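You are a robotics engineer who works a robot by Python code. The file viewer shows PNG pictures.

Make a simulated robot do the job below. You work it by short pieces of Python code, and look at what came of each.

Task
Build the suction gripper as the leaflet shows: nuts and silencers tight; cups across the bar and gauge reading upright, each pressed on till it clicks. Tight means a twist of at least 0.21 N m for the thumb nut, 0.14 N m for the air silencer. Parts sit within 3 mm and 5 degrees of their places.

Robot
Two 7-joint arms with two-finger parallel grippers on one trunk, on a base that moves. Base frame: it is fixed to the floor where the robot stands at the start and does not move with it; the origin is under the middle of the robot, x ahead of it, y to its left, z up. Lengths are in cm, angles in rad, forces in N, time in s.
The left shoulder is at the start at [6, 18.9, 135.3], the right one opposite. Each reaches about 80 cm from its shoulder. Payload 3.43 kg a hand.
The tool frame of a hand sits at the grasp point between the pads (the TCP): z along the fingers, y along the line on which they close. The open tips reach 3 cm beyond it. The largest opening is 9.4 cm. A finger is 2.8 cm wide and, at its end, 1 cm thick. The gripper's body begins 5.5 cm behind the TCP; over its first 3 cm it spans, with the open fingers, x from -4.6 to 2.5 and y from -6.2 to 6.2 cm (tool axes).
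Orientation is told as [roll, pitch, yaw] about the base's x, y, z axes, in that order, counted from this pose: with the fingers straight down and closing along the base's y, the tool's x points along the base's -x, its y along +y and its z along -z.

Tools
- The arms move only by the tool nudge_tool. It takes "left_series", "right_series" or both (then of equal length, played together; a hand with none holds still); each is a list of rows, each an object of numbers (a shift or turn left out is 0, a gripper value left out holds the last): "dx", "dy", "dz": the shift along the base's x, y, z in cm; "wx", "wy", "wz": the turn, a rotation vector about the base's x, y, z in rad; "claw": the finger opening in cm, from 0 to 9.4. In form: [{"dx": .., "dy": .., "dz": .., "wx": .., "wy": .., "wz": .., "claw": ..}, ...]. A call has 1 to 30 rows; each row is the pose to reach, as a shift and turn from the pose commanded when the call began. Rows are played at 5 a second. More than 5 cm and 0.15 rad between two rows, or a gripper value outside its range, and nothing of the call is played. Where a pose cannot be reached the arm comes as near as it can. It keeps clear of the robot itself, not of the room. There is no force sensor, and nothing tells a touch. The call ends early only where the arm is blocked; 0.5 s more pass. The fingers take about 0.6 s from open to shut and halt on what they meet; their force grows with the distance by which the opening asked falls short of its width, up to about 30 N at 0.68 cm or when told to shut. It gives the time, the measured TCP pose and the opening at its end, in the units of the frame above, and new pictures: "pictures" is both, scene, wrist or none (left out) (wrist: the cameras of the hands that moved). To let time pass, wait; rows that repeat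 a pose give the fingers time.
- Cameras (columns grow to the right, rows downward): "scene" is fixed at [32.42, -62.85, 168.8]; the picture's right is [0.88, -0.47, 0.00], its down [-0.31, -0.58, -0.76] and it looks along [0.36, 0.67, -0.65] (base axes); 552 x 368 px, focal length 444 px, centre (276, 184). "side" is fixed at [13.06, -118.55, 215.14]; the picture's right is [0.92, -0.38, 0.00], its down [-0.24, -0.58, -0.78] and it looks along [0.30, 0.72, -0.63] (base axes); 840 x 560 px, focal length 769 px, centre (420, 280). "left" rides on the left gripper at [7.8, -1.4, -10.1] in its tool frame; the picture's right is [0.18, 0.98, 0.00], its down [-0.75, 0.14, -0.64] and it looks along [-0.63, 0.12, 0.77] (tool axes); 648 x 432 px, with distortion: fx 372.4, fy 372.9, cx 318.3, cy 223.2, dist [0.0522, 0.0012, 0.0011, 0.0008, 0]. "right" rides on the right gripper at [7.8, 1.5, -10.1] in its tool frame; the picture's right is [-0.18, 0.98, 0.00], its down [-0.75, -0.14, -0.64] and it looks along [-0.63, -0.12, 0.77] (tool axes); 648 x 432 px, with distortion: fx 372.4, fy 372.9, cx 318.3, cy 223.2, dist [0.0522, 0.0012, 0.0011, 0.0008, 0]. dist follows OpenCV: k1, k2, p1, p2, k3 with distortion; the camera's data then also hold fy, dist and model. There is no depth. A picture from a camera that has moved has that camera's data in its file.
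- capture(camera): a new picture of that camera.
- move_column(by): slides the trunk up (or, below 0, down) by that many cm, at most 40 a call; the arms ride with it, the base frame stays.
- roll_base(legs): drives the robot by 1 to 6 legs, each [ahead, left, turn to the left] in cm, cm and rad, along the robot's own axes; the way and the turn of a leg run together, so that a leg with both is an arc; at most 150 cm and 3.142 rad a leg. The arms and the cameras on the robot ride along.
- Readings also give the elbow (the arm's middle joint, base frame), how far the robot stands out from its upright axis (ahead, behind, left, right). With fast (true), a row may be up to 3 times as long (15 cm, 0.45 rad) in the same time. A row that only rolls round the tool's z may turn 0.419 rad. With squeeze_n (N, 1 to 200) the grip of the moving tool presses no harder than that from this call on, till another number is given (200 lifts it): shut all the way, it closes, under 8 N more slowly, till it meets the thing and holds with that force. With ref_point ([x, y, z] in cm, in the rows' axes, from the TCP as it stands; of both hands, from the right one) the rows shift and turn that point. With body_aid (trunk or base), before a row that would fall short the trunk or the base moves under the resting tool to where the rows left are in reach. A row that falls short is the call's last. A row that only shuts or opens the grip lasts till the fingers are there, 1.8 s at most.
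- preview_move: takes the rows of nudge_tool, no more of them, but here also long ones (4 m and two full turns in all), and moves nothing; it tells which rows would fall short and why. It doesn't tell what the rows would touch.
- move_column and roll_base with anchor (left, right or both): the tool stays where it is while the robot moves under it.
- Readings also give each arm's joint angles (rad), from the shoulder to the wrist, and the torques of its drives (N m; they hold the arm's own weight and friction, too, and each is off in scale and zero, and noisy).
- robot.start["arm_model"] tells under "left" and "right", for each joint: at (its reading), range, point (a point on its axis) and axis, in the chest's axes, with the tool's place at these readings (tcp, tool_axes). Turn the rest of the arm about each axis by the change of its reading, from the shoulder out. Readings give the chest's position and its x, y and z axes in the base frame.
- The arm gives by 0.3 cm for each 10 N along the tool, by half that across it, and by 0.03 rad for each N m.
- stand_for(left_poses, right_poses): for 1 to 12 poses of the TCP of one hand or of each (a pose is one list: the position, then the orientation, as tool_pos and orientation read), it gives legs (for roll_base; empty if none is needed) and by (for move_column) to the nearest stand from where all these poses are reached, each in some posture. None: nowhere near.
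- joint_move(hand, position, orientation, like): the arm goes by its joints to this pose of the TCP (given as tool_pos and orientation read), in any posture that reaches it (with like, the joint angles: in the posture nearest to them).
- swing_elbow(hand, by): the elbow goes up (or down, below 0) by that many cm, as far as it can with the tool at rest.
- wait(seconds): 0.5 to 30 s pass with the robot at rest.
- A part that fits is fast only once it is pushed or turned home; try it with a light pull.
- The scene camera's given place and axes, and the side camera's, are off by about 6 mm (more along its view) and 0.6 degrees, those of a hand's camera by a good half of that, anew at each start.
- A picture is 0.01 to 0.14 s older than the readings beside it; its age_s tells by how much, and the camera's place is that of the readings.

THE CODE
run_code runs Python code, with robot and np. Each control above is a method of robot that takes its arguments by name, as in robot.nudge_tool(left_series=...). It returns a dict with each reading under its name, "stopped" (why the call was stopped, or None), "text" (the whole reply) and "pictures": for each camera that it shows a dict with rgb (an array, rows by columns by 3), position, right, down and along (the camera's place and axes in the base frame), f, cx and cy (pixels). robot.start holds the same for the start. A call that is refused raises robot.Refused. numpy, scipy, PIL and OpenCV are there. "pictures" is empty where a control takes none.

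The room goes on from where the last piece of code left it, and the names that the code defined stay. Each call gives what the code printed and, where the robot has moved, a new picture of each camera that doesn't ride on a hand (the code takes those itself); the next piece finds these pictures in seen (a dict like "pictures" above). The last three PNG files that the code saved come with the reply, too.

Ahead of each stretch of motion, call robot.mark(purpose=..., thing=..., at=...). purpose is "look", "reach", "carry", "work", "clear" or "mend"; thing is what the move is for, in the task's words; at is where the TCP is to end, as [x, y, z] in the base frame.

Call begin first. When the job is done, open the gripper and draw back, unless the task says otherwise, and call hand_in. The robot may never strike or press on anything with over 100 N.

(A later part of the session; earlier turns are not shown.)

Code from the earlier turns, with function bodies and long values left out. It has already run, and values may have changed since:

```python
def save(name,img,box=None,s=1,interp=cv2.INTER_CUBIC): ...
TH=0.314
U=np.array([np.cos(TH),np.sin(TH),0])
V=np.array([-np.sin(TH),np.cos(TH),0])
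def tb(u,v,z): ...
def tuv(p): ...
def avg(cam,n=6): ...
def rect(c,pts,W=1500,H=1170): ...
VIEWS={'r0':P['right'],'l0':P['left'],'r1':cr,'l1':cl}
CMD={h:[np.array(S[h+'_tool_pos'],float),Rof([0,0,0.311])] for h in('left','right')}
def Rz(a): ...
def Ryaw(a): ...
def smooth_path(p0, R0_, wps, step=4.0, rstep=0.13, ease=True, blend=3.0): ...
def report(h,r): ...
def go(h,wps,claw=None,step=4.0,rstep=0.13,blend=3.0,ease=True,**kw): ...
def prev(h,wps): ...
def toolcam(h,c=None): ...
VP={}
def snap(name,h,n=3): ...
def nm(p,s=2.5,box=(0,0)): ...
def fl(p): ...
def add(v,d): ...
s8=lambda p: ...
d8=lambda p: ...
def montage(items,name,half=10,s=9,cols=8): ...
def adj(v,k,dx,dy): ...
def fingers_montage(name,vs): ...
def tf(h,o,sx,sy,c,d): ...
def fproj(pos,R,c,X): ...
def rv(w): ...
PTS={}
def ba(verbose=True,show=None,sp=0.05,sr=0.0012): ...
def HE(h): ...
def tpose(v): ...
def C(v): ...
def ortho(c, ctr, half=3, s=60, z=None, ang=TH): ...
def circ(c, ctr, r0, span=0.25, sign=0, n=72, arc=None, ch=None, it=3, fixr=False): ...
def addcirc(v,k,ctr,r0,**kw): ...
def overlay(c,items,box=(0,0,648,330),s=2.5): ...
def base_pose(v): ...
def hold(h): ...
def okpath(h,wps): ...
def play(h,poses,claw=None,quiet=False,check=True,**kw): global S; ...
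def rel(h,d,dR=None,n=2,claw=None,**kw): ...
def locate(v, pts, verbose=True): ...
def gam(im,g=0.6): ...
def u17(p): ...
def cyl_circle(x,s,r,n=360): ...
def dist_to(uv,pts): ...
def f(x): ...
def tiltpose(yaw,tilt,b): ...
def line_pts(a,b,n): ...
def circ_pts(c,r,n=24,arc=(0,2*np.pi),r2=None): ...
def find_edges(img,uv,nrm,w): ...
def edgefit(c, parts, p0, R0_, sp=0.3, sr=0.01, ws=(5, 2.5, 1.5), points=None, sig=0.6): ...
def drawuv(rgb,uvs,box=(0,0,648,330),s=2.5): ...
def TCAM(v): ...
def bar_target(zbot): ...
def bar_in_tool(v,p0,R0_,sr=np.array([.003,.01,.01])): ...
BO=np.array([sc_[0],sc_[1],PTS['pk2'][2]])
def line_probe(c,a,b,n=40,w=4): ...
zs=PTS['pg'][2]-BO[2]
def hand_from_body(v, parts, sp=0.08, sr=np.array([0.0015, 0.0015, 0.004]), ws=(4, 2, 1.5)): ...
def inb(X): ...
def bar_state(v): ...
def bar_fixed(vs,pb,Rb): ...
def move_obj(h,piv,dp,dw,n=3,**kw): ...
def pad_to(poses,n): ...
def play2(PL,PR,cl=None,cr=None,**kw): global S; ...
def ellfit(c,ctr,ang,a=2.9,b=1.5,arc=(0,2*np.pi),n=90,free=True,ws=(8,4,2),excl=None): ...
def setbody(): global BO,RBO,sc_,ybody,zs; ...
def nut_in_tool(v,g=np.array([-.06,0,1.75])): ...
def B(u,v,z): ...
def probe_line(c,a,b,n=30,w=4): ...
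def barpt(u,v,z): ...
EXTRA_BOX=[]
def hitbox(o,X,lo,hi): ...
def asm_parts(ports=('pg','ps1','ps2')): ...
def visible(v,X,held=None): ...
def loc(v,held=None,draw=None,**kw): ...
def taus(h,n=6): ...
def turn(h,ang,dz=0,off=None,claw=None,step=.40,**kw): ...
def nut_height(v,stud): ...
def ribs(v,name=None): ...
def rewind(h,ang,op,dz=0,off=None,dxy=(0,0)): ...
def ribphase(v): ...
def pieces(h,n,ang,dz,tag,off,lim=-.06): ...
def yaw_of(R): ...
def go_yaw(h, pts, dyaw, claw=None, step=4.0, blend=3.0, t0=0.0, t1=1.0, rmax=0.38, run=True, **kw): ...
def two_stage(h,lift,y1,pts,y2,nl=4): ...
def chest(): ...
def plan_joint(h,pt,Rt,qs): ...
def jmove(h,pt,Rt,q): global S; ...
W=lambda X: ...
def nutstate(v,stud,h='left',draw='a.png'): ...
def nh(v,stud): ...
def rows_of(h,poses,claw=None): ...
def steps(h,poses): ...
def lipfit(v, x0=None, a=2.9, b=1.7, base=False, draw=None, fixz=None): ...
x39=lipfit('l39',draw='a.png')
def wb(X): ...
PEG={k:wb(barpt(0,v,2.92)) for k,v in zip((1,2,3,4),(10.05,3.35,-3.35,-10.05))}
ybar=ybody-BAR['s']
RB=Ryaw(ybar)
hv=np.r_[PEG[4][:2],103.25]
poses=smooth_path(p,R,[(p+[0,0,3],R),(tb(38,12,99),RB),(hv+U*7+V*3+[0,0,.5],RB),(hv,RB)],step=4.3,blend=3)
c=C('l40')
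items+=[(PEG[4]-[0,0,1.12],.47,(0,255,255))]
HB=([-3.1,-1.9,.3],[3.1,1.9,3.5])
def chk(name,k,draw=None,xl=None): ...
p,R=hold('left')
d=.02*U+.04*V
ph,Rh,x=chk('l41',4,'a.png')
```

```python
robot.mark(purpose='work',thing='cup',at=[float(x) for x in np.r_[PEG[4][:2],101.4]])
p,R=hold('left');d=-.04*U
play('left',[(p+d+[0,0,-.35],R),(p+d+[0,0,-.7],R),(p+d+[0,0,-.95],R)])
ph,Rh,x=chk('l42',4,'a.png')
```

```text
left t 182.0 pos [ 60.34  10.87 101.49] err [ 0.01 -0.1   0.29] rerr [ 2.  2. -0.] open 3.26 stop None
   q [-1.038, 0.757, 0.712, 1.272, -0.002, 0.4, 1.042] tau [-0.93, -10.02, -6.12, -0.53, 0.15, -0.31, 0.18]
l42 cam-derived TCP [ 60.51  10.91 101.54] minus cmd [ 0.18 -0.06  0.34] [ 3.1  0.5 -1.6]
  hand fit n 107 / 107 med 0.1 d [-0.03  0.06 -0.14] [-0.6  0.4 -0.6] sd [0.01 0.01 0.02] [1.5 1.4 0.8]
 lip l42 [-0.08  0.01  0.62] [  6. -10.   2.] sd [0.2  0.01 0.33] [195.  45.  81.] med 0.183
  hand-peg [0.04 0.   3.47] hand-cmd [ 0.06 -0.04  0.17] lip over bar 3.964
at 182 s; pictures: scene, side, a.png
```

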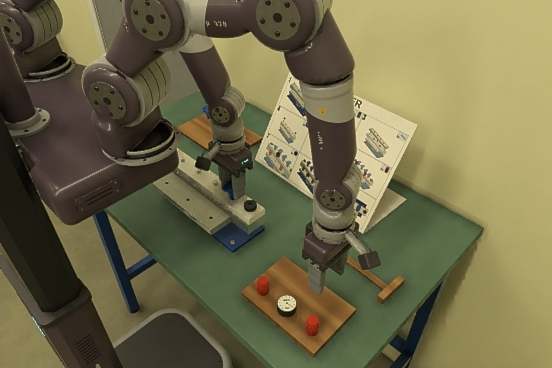

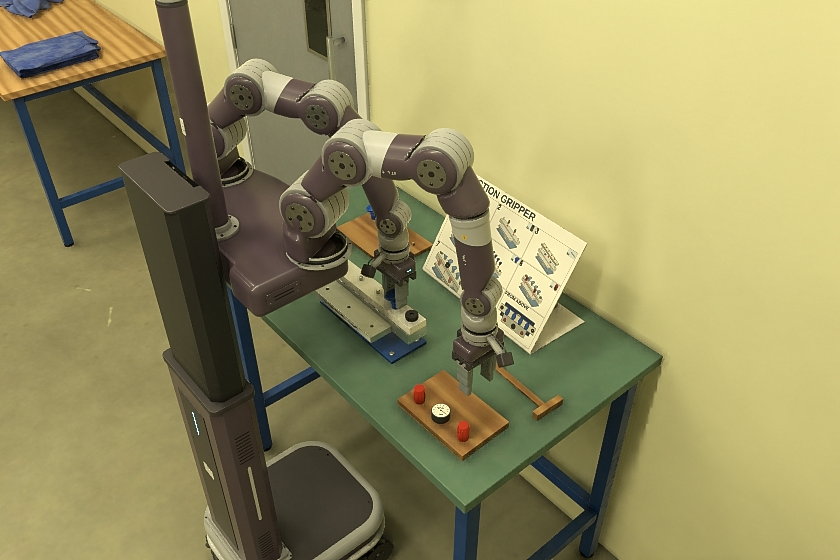

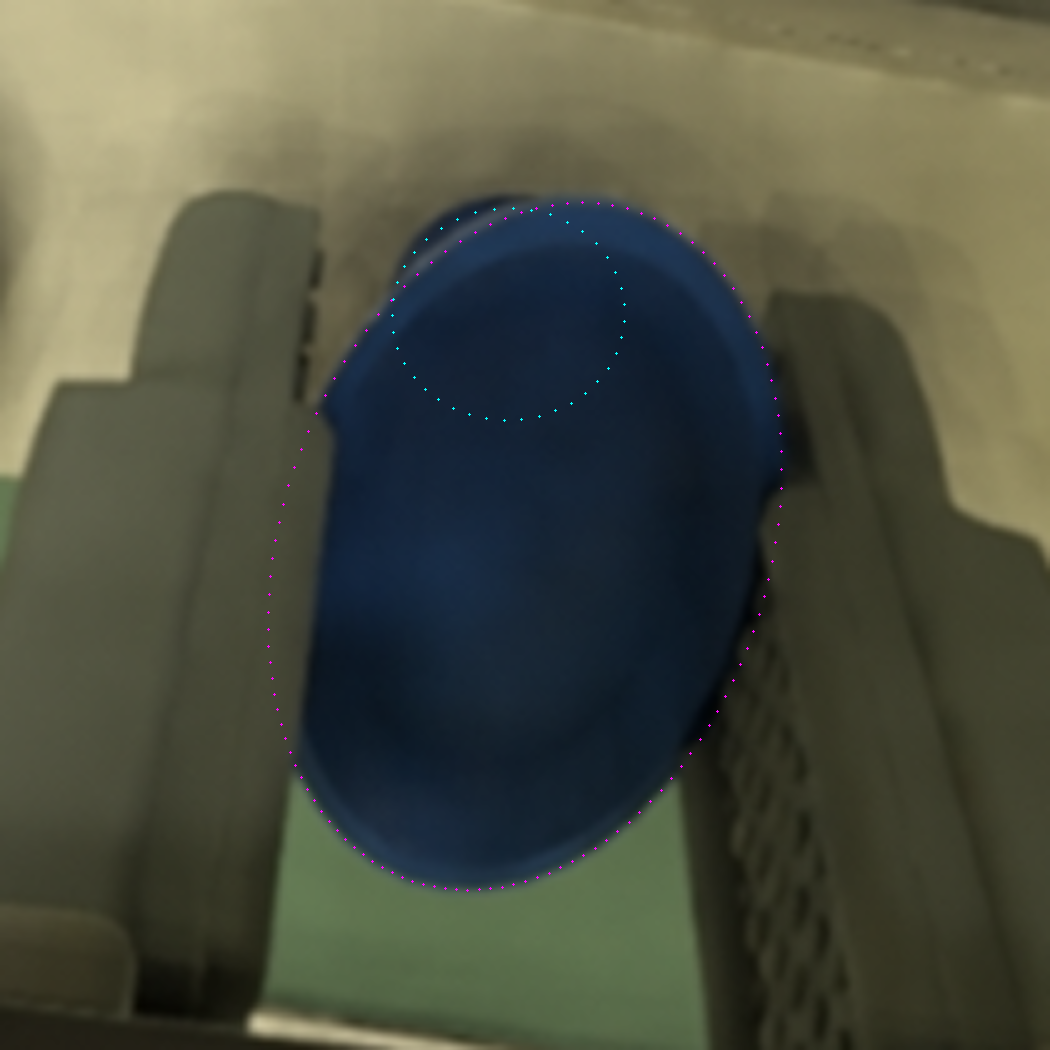

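```python
rel('left',[0,0,-.3],n=2)
ph,Rh,x=chk('l43',4,'a.png')
```

```text
left t 182.6 pos [ 60.35  10.87 101.49] err [ 0.02 -0.1   0.59] rerr [ 1.  1. -0.] open 3.26 stop None
   q [-1.037, 0.763, 0.709, 1.265, 0.002, 0.403, 1.038] tau [0.51, -8.53, -5.63, -0.85, -0.14, -0.63, 0.17]
l43 cam-derived TCP [ 60.52  10.9  101.53] minus cmd [ 0.19 -0.07  0.63] [ 1.6 -0.3 -1.7]
  hand fit n 106 / 106 med 0.11 d [-0.03  0.06 -0.14] [-0.7  0.5 -0.5] sd [0.01 0.02 0.02] [1.5 1.5 0.8]
 lip l43 [-0.08  0.01  0.62] [ 4. -9.  2.] sd [0.19 0.01 0.32] [195.  44.  82.] med 0.183
  hand-peg [ 0.04 -0.    3.46] hand-cmd [ 0.07 -0.04  0.46] lip over bar 3.957
at 183 s; pictures: scene, side, a.png
```

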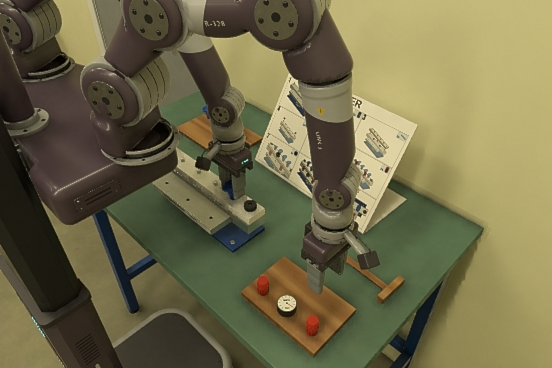

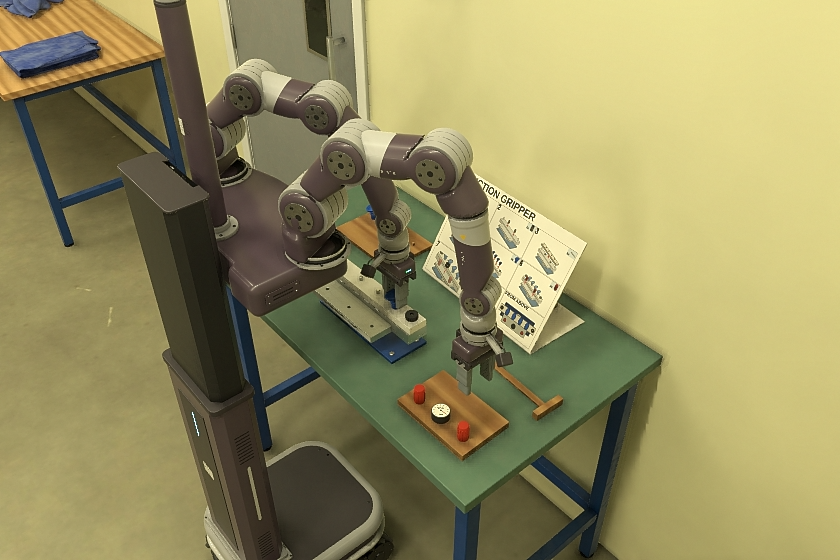

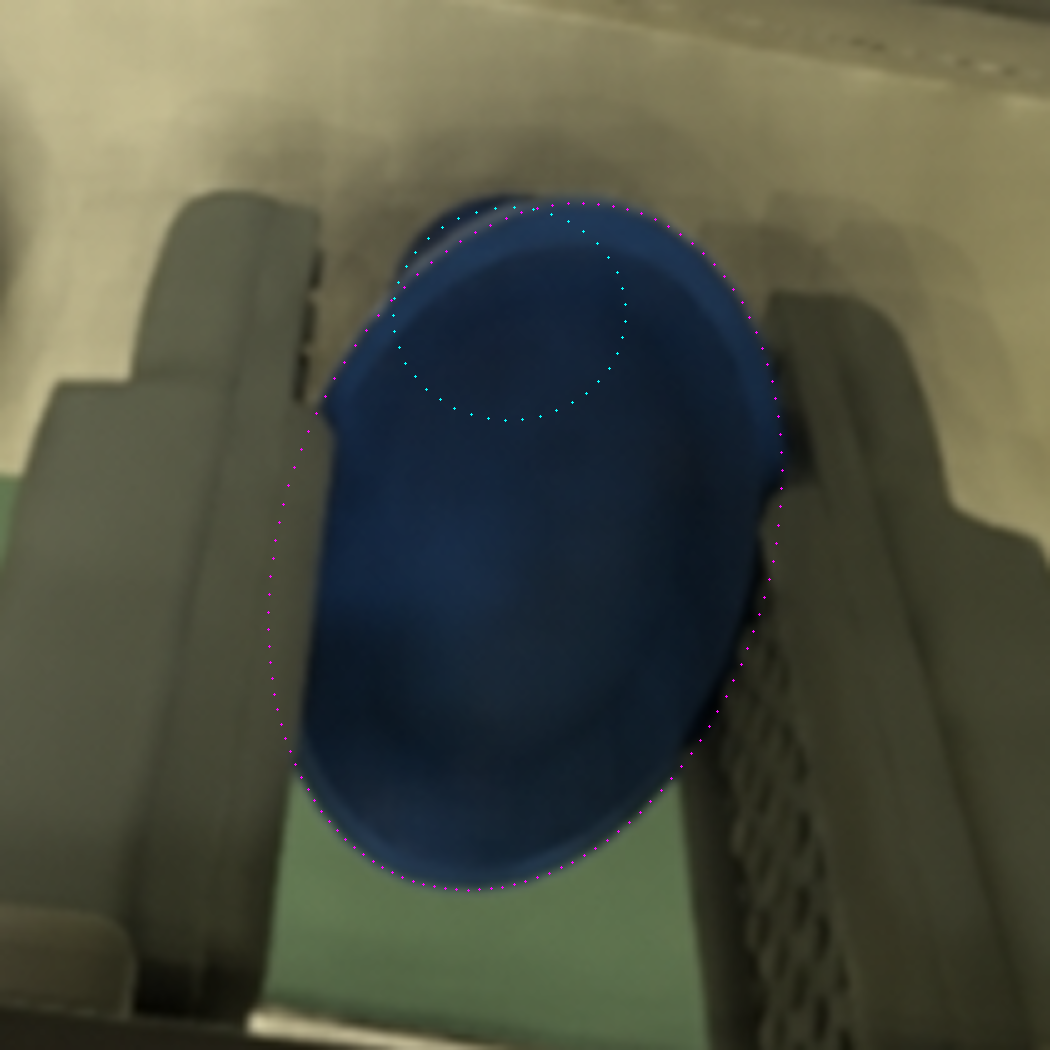

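```python
rel('left',[0,0,.80],n=2)
ph,Rh,x=chk('l44',4,'a.png')
```

```text
left t 183.2 pos [ 60.34  10.86 101.49] err [ 0.01 -0.11 -0.21] rerr [ 1.  1. -0.] open 3.26 stop None
   q [-1.04, 0.754, 0.714, 1.276, -0.002, 0.396, 1.044] tau [0.29, -15.67, -8.87, -0.92, 0.2, 0.37, 0.07]
l44 cam-derived TCP [ 60.51  10.9  101.54] minus cmd [ 0.18 -0.07 -0.16] [ 1.8  0.1 -2.1]
  hand fit n 106 / 106 med 0.1 d [-0.03  0.06 -0.15] [-0.8  0.5 -0.5] sd [0.01 0.02 0.02] [1.5 1.5 0.8]
 lip l44 [-0.09  0.01  0.64] [  3. -13.   3.] sd [0.2  0.01 0.32] [195.  45.  81.] med 0.182
  hand-peg [ 0.04 -0.    3.46] hand-cmd [ 0.06 -0.04 -0.34] lip over bar 3.939
at 183 s; pictures: scene, side, a.png
```

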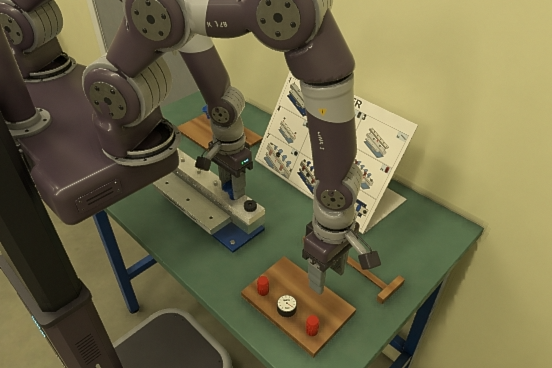

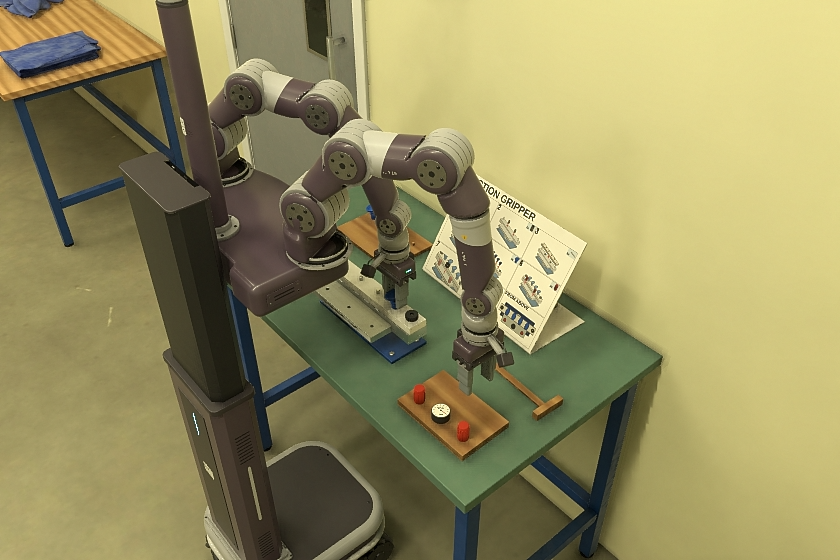

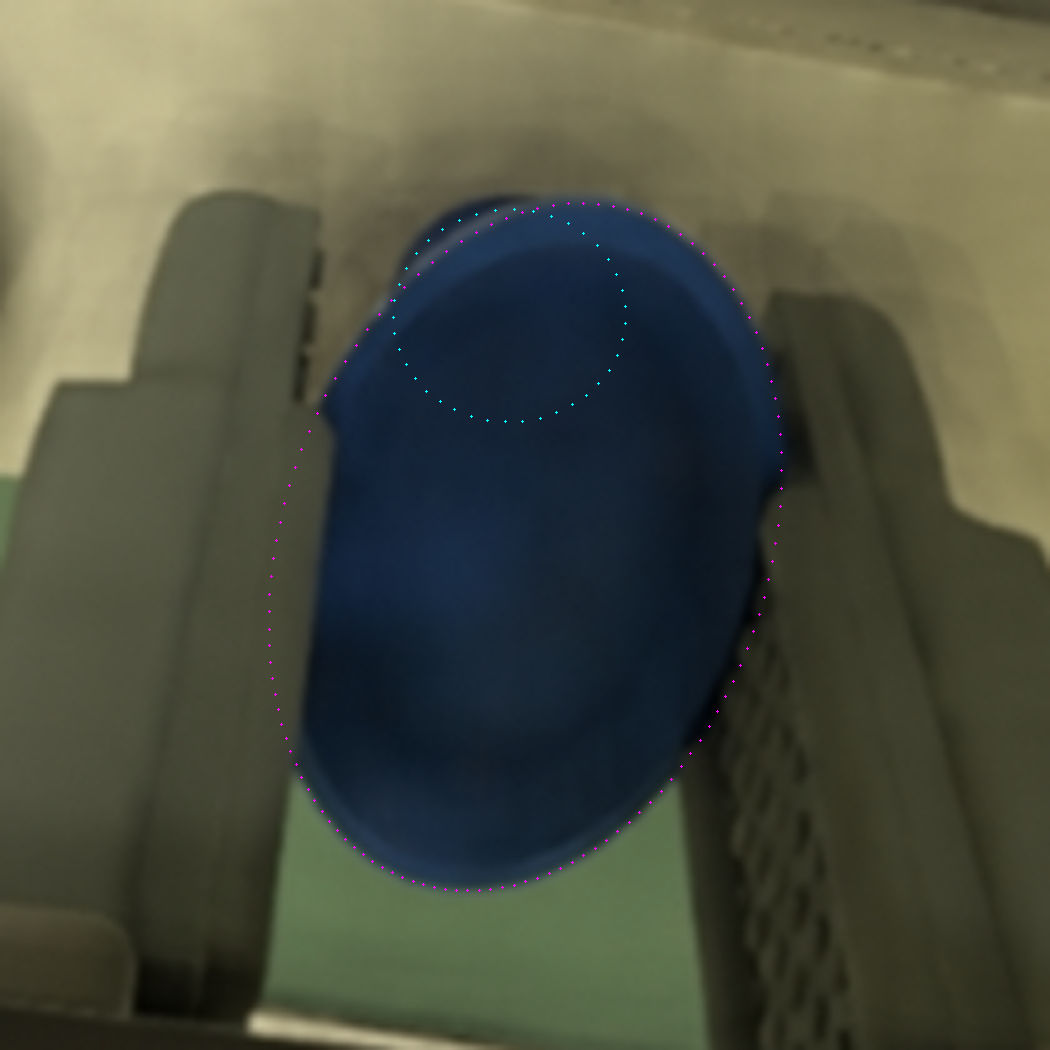

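```python
rel('left',[0,0,.12],n=1)
ph,Rh,x=chk('l45',4,None)
```

```text
left t 183.7 pos [ 60.35  10.87 101.49] err [ 0.02 -0.1  -0.33] rerr [ 0.  2. -0.] open 3.24 stop None
   q [-1.037, 0.752, 0.714, 1.278, 0.007, 0.394, 1.035] tau [2.26, -16.13, -9.35, -1.05, -0.44, 0.69, 0.2]
l45 cam-derived TCP [ 60.38  11.01 101.48] minus cmd [ 0.06  0.04 -0.34] [-1.4  1.9 -2. ]
  hand fit n 107 / 107 med 0.1 d [ 0.03  0.02 -0.12] [-0.7  0.5 -1.1] sd [0.01 0.02 0.02] [1.5 1.4 0.8]
 lip l45 [-0.07  0.01  0.61] [ 4. -9.  2.] sd [0.2  0.01 0.32] [195.  44.  81.] med 0.176
  hand-peg [0.04 0.   3.46] hand-cmd [ 0.06 -0.04 -0.45] lip over bar 3.97
at 184 s; pictures: scene, side
```

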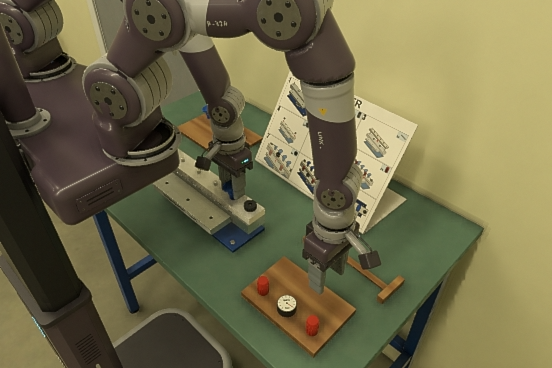

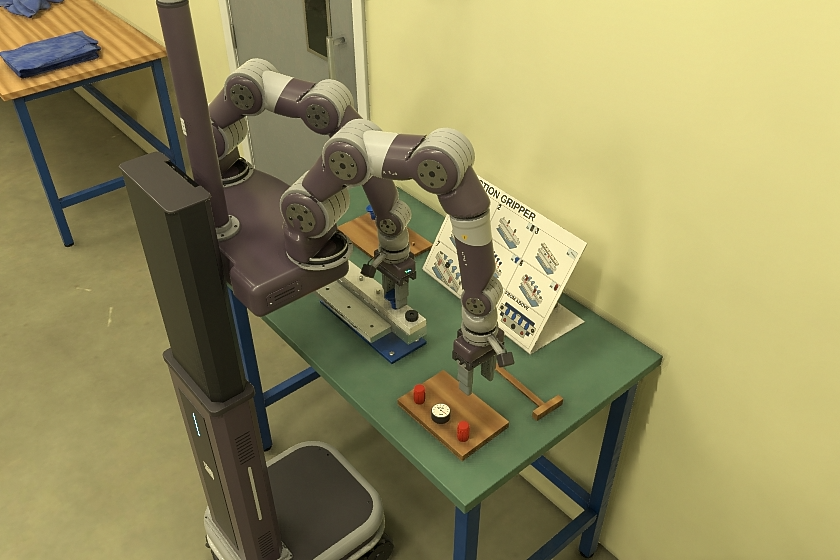

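```python
ZL=90.3
x,uv,e=ellfit(C('l38'),tb(47.16,23.73,ZL),TH+.07,2.9,1.7,ws=(8,4,2),free=False,excl=lambda uv:(uv[:,0]<485)&(uv[:,1]>190))
print(np.round(tuv(np.r_[x[:2],ZL]),3),x[2]-TH,e)
cup=np.r_[x[:2],ZL];ca=x[2]
def leave_cup(tgt,ca):
    p,R=hold('left');p=p-[0,0,.25]
    robot.mark(purpose='clear',thing='cup',at=[float(a) for a in p+U*1.2+[0,0,1.2]])
    play('left',[(p,R),(p,R),(p+U*.3+[0,0,.5],R),(p+U*1.2+[0,0,1.2],R)],4.4)
    p,R=hold('left');RT=Ryaw(ca)
    poses=smooth_path(p,R,[(p+U*6.5+[0,0,2.2],R),(tgt-U*2+[0,0,2.5],RT),(tgt,RT)],step=4.5,blend=3)
    robot.mark(purpose='reach',thing='cup',at=[float(a) for a in np.r_[tgt[:2],90.8]])
    play('left',poses,4.3)
leave_cup(np.r_[cup[:2],95.3],ca)
EXTRA_BOX.append(([-3.1,-10.1-1.9,1.8],[3.1,-10.1+1.9,6.1]))
c=snap('l46','left')
x,uv,e=ellfit(C('l46'),cup,ca,2.9,1.7,ws=(10,6,4,2))
print(np.round(tuv(np.r_[x[:2],ZL]),3),x[2]-TH,x[3:],e)
save('a.png',drawuv(c['rgb'],[uv]))
```

```text
[47.17 23.76 90.3 ] 0.0844366105502593 0.14236495846735575
left t 184.9 pos [ 61.63  11.22 102.69] err [ 0.16 -0.12 -0.08] rerr [-0.  4. -0.] open 4.43 stop None
   q [-1.012, 0.738, 0.695, 1.274, 0.007, 0.433, 1.009] tau [0.13, -14.35, -8.82, -1.97, -0.06, -0.06, 0.12]
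left t 188.0 pos [77.01 51.23 95.3 ] err [-0.12 -0.24  0.  ] rerr [ 2.  5. -5.] open 4.34 stop None
   q [-0.04, 1.239, 0.449, 0.829, -0.002, 0.628, 0.124] tau [-0.1, -17.67, -9.21, -2.5, -0.05, -0.08, 0.16]
l46 cam-derived TCP [77.22 51.34 95.18] minus cmd [ 0.09 -0.12 -0.12] [ 0.3  4.1 -5.3]
[47.08 23.77 90.3 ] 0.07177387754473519 [2.88 1.7 ] 0.07122296022402341
at 188 s; pictures: scene, side, a.png
```

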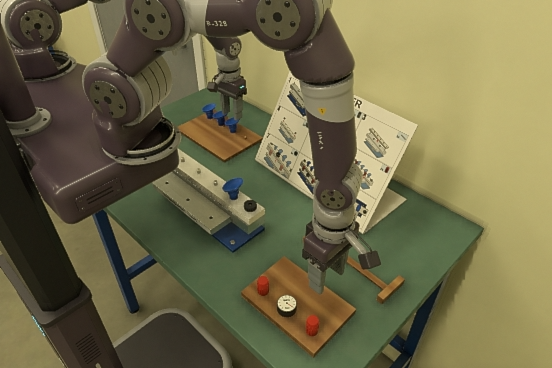

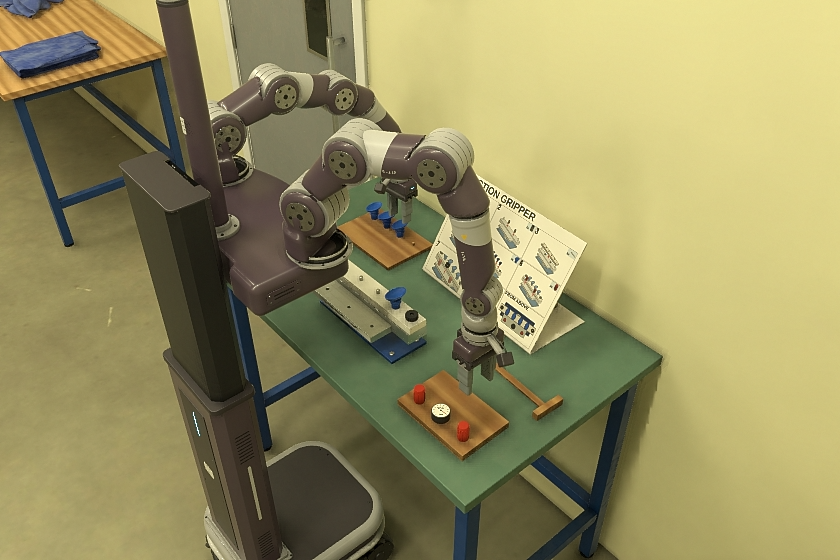

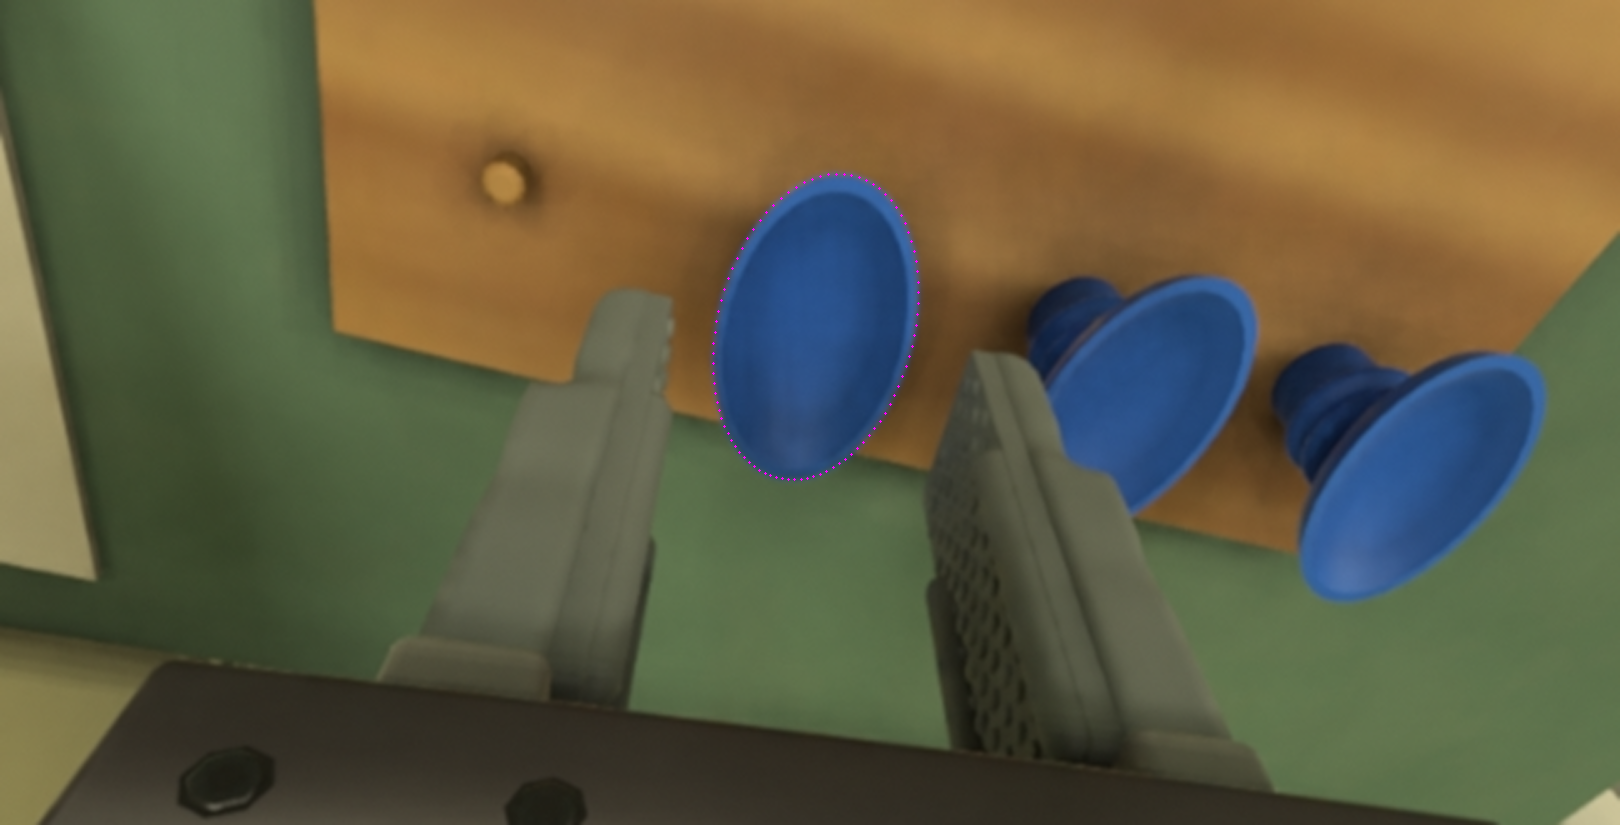

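```python
def grip_cup(xy,ang,name):
    G=np.r_[xy,90.8];p,R=hold('left');da=ang-yaw_of(R)
    P=[(p+(G-p)*np.array([s,s,t]),rv([0,0,da*s])@R) for s,t in((.6,.2),(1,.5),(1,.82),(1,1),(1,1))]
    play('left',P,4.3)
    play('left',[hold('left')],0,squeeze_n=22)
    snap(name,'left');xl=lipfit(name,x39,draw='a.png')
    save('b.png',np.vstack([VIEWS[v]['rgb'][105:150,285:385] for v in('l39',name)]),None,8)
    return xl
xl=grip_cup(x[:2]+.03*U[:2],TH+.075,'l47')
```

```text
left t 189.1 pos [76.91 51.45 90.79] err [-0.15 -0.01 -0.01] rerr [2. 5. 4.] open 4.34 stop None
   q [-0.037, 1.415, 0.389, 0.709, -0.003, 0.63, 0.12] tau [-0.02, -17.68, -9.19, -2.51, -0.04, -0.14, 0.14]
left t 190.0 pos [76.9  51.47 90.83] err [-0.16  0.01  0.03] rerr [ 1.  3. -3.] open 3.22 stop None
   q [-0.035, 1.415, 0.391, 0.709, -0.002, 0.627, 0.112] tau [-0.11, -16.54, -8.87, -2.79, 0.05, -0.17, 0.13]
l47 cam-derived TCP [77.15 51.44 90.78] minus cmd [ 0.09 -0.02 -0.02] [-0.7  1.3 -3.7]
 lip l47 [-0.07 -0.01  0.62] [ 4. -0.  8.] sd [0.19 0.01 0.31] [195.  45.  84.] med 0.169
at 190 s; pictures: scene, side, a.png, b.png
```

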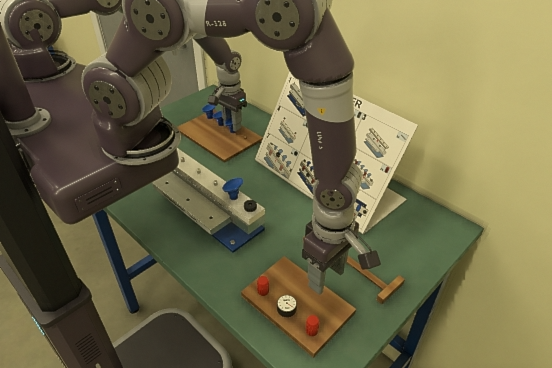

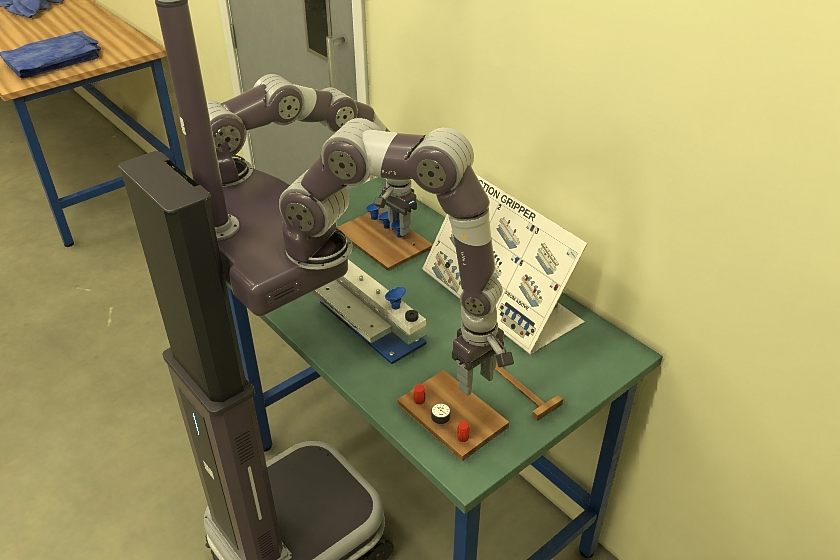

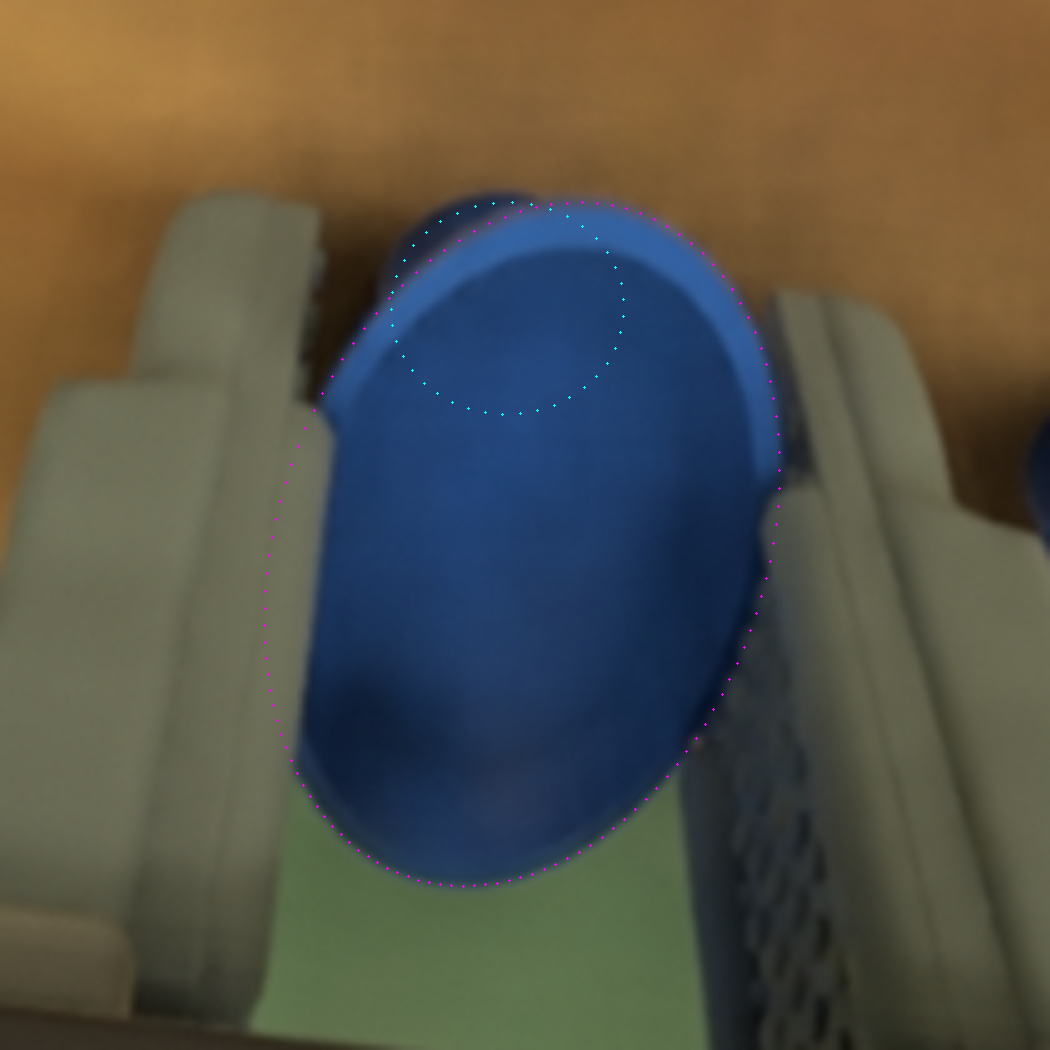

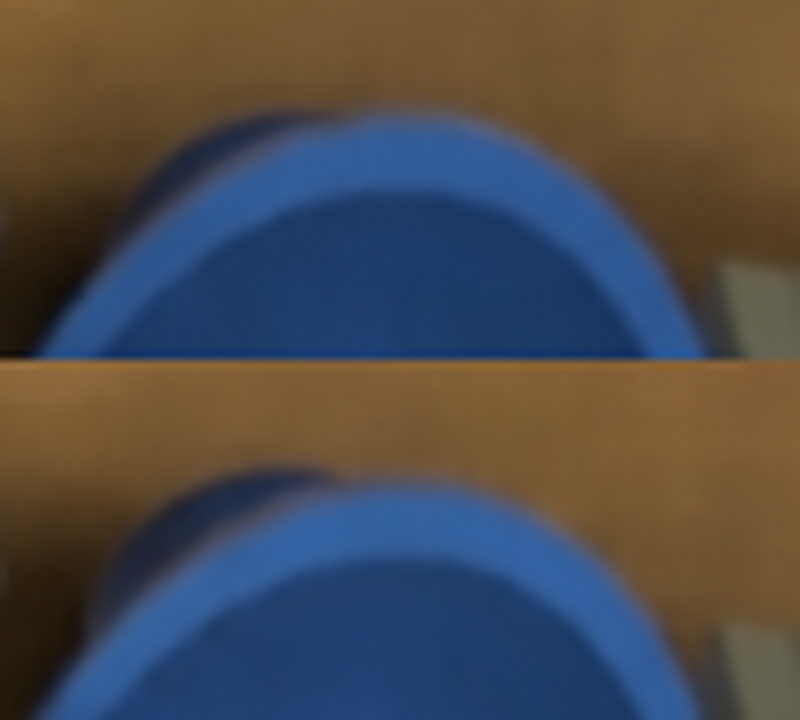

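```python
def carry_cup(k,name,xl):
    p,R=hold('left');hv=np.r_[PEG[k][:2],103.25]+.02*U+.04*V
    mid=(p+hv)/2;mid[2]=99.8;mid=mid+U*3
    poses=smooth_path(p,R,[(p+[0,0,4],R),(mid,RB),(hv+U*7+V*2.5+[0,0,.5],RB),(hv,RB)],step=4.3,blend=3)
    robot.mark(purpose='carry',thing='cup',at=[float(x) for x in np.r_[PEG[k][:2],101.4]])
    play('left',poses)
    c=snap(name,'left');x=lipfit(name,xl)
    ph,Rh=loc(name,HB,'a.png',sp=.12)
    print('hand-peg',inb(ph)-inb(PEG[k]),'yaw',yaw_of(Rh)-ybar)
    save('b.png',np.vstack([VIEWS[v]['rgb'][105:150,285:385] for v in('l40',name)]),None,8)
    return ph,Rh,x
ph,Rh,x=carry_cup(3,'l48',xl)
```

```text
left t 193.0 pos [ 58.38  17.4  103.24] err [ 0.09  0.05 -0.01] rerr [-0.  1. -3.] open 3.22 stop None
   q [-0.937, 0.567, 0.81, 1.501, 0.002, 0.262, 0.937] tau [0.08, -12.53, -8.2, -1.16, 0.0, -0.18, 0.11]
l48 cam-derived TCP [ 58.45  17.49 103.27] minus cmd [0.16 0.14 0.02] [ 1.6  0.3 -3.7]
 lip l48 [-0.14  0.01  0.7 ] [ 5. -3. 14.] sd [0.2  0.01 0.33] [195.  47.  84.] med 0.168
  hand fit n 116 / 120 med 0.07 d [ 0.08  0.18 -0.18] [-0.  -0.7 -1.4] sd [0.02 0.03 0.03] [1.4 1.6 0.7]
hand-peg [0.25 0.22 5.17] yaw -0.00369713307302616
at 193 s; pictures: scene, side, a.png, b.png
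```

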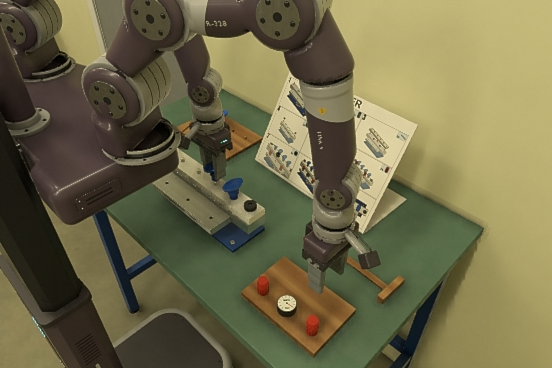

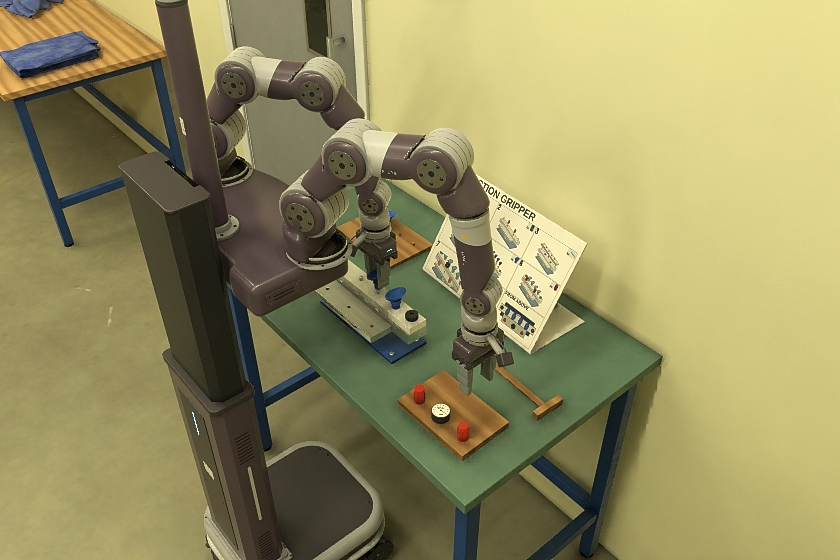

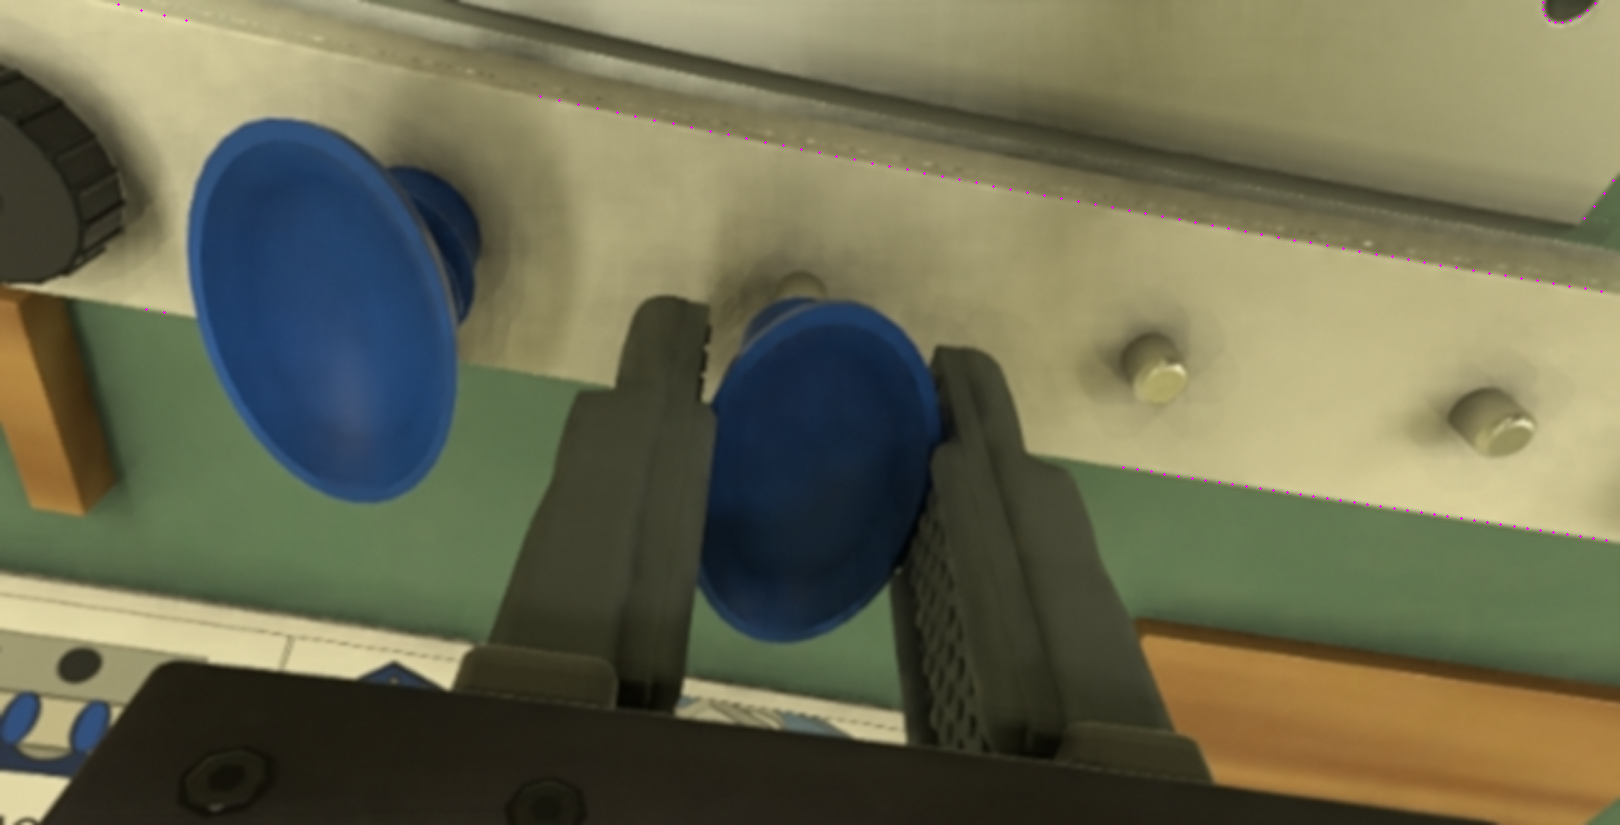

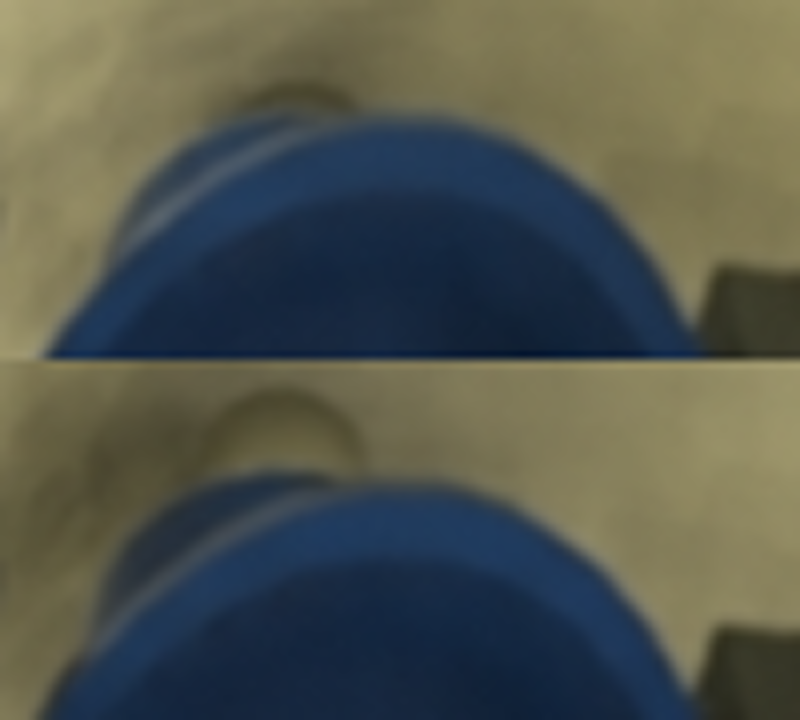

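```python
def pegov(v,ks,name='a.png',box=(290,100,630,200)):
    c=C(v);items=[]
    for k in ks: items+=[(PEG[k],.315,(255,0,255)),(PEG[k]-[0,0,1.12],.47,(0,255,255))]
    save(name,overlay(c,items,box=box,s=5))
pegov('l48',(3,2,1))
x4,uv,e=ellfit(C('l48'),np.r_[PEG[4][:2],BO[2]+1.8+4.03],ybar,2.9,1.7,ws=(10,6,4,2));print(inb(np.r_[x4[:2],0])-inb(PEG[4]),x4[2]-ybar,x4[3:],e)
```

```text
[  0.04   0.08 -97.91] -0.008101731682448599 [2.88 1.69] 0.09262995557458022
at 193 s; pictures: a.png
```

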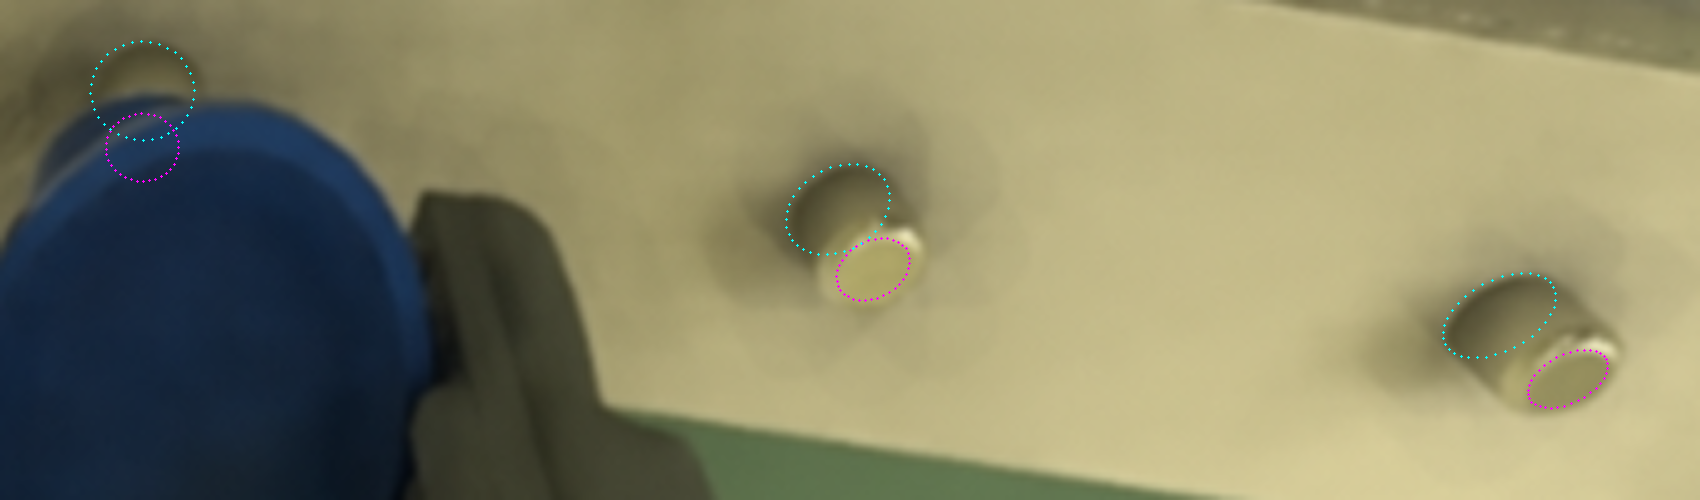

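```python
def asm_parts(ports=('pg','ps1','ps2')):
    L=[line_pts([2.8,-17.8,0],[2.8,17.8,0],90),line_pts(barpt(2.49,-17.8,1.8),barpt(2.49,17.8,1.8),120),line_pts(barpt(-2.49,-17.8,1.8),barpt(-2.49,17.8,1.8),120),
       line_pts(barpt(-2.3,18,1.8),barpt(2.3,18,1.8),20),line_pts(barpt(-2.3,-18,1.8),barpt(2.3,-18,1.8),20),
       line_pts([-8.96,-11.8,zs],[-8.96,11.8,zs],70),line_pts([-8.8,12,zs],[-3,12,zs],25),line_pts([-8.8,-12,zs],[-3,-12,zs],25)]
    th=np.linspace(0,2*np.pi,60,endpoint=False)
    for k in CUPS_ON:
        q=inb(PEG[k]);L.append((np.stack([q[0]+2.89*np.cos(th),q[1]+1.695*np.sin(th),0*th+1.8+4.03],1),np.stack([-2.89*np.sin(th),1.695*np.cos(th),0*th],1)/np.hypot(2.89*np.sin(th),1.695*np.cos(th))[:,None]))
    return L+[circ_pts(inb(PTS[k]),.47,24) for k in ports]
CUPS_ON=[4]
EXTRA_BOX[2:]=[([-3.1,-10.1-1.9,1.8],[3.1,-10.1+1.9,5.6])]
ph,Rh=loc('l48',HB,None,sp=.15);print(inb(ph)-inb(PEG[3]))
p,R=hold('left');d=-.2*U-.1*V
play('left',[(p+d+[0,0,-.2],R),(p+d+[0,0,-.45],R)])
ph,Rh,x=chk('l49',3,None,xl);pegov('l49',(3,2,1))
```

```text
hand fit n 178 / 181 med 0.26 d [ 0.09  0.07 -0.07] [-1.7  0.2 -1.6] sd [0.01 0.01 0.02] [1.5 1.2 0.8]
[0.22 0.11 5.27]
left t 193.7 pos [ 58.18  17.2  102.73] err [ 0.05  0.01 -0.07] rerr [ 0.  0. -3.] open 3.22 stop None
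   q [-0.948, 0.579, 0.813, 1.494, 0.0, 0.253, 0.949] tau [0.41, -13.4, -7.82, -0.72, 0.11, -0.15, 0.07]
l49 cam-derived TCP [ 58.19  17.17 102.71] minus cmd [ 0.06 -0.03 -0.09] [ 0.4 -1.1 -3.7]
  hand fit n 182 / 182 med 0.23 d [ 0.03  0.01 -0.12] [ 4.  -0.5  1. ] sd [0.01 0.01 0.01] [1.4 1.2 0.7]
 lip l49 [-0.15  0.01  0.72] [ 3. -9. 15.] sd [0.21 0.   0.34] [194.  47.  82.] med 0.162
  hand-peg [-0.1  -0.08  4.7 ] hand-cmd [ 0.08 -0.02 -0.2 ] lip over bar 5.091
at 194 s; pictures: scene, side, a.png
```

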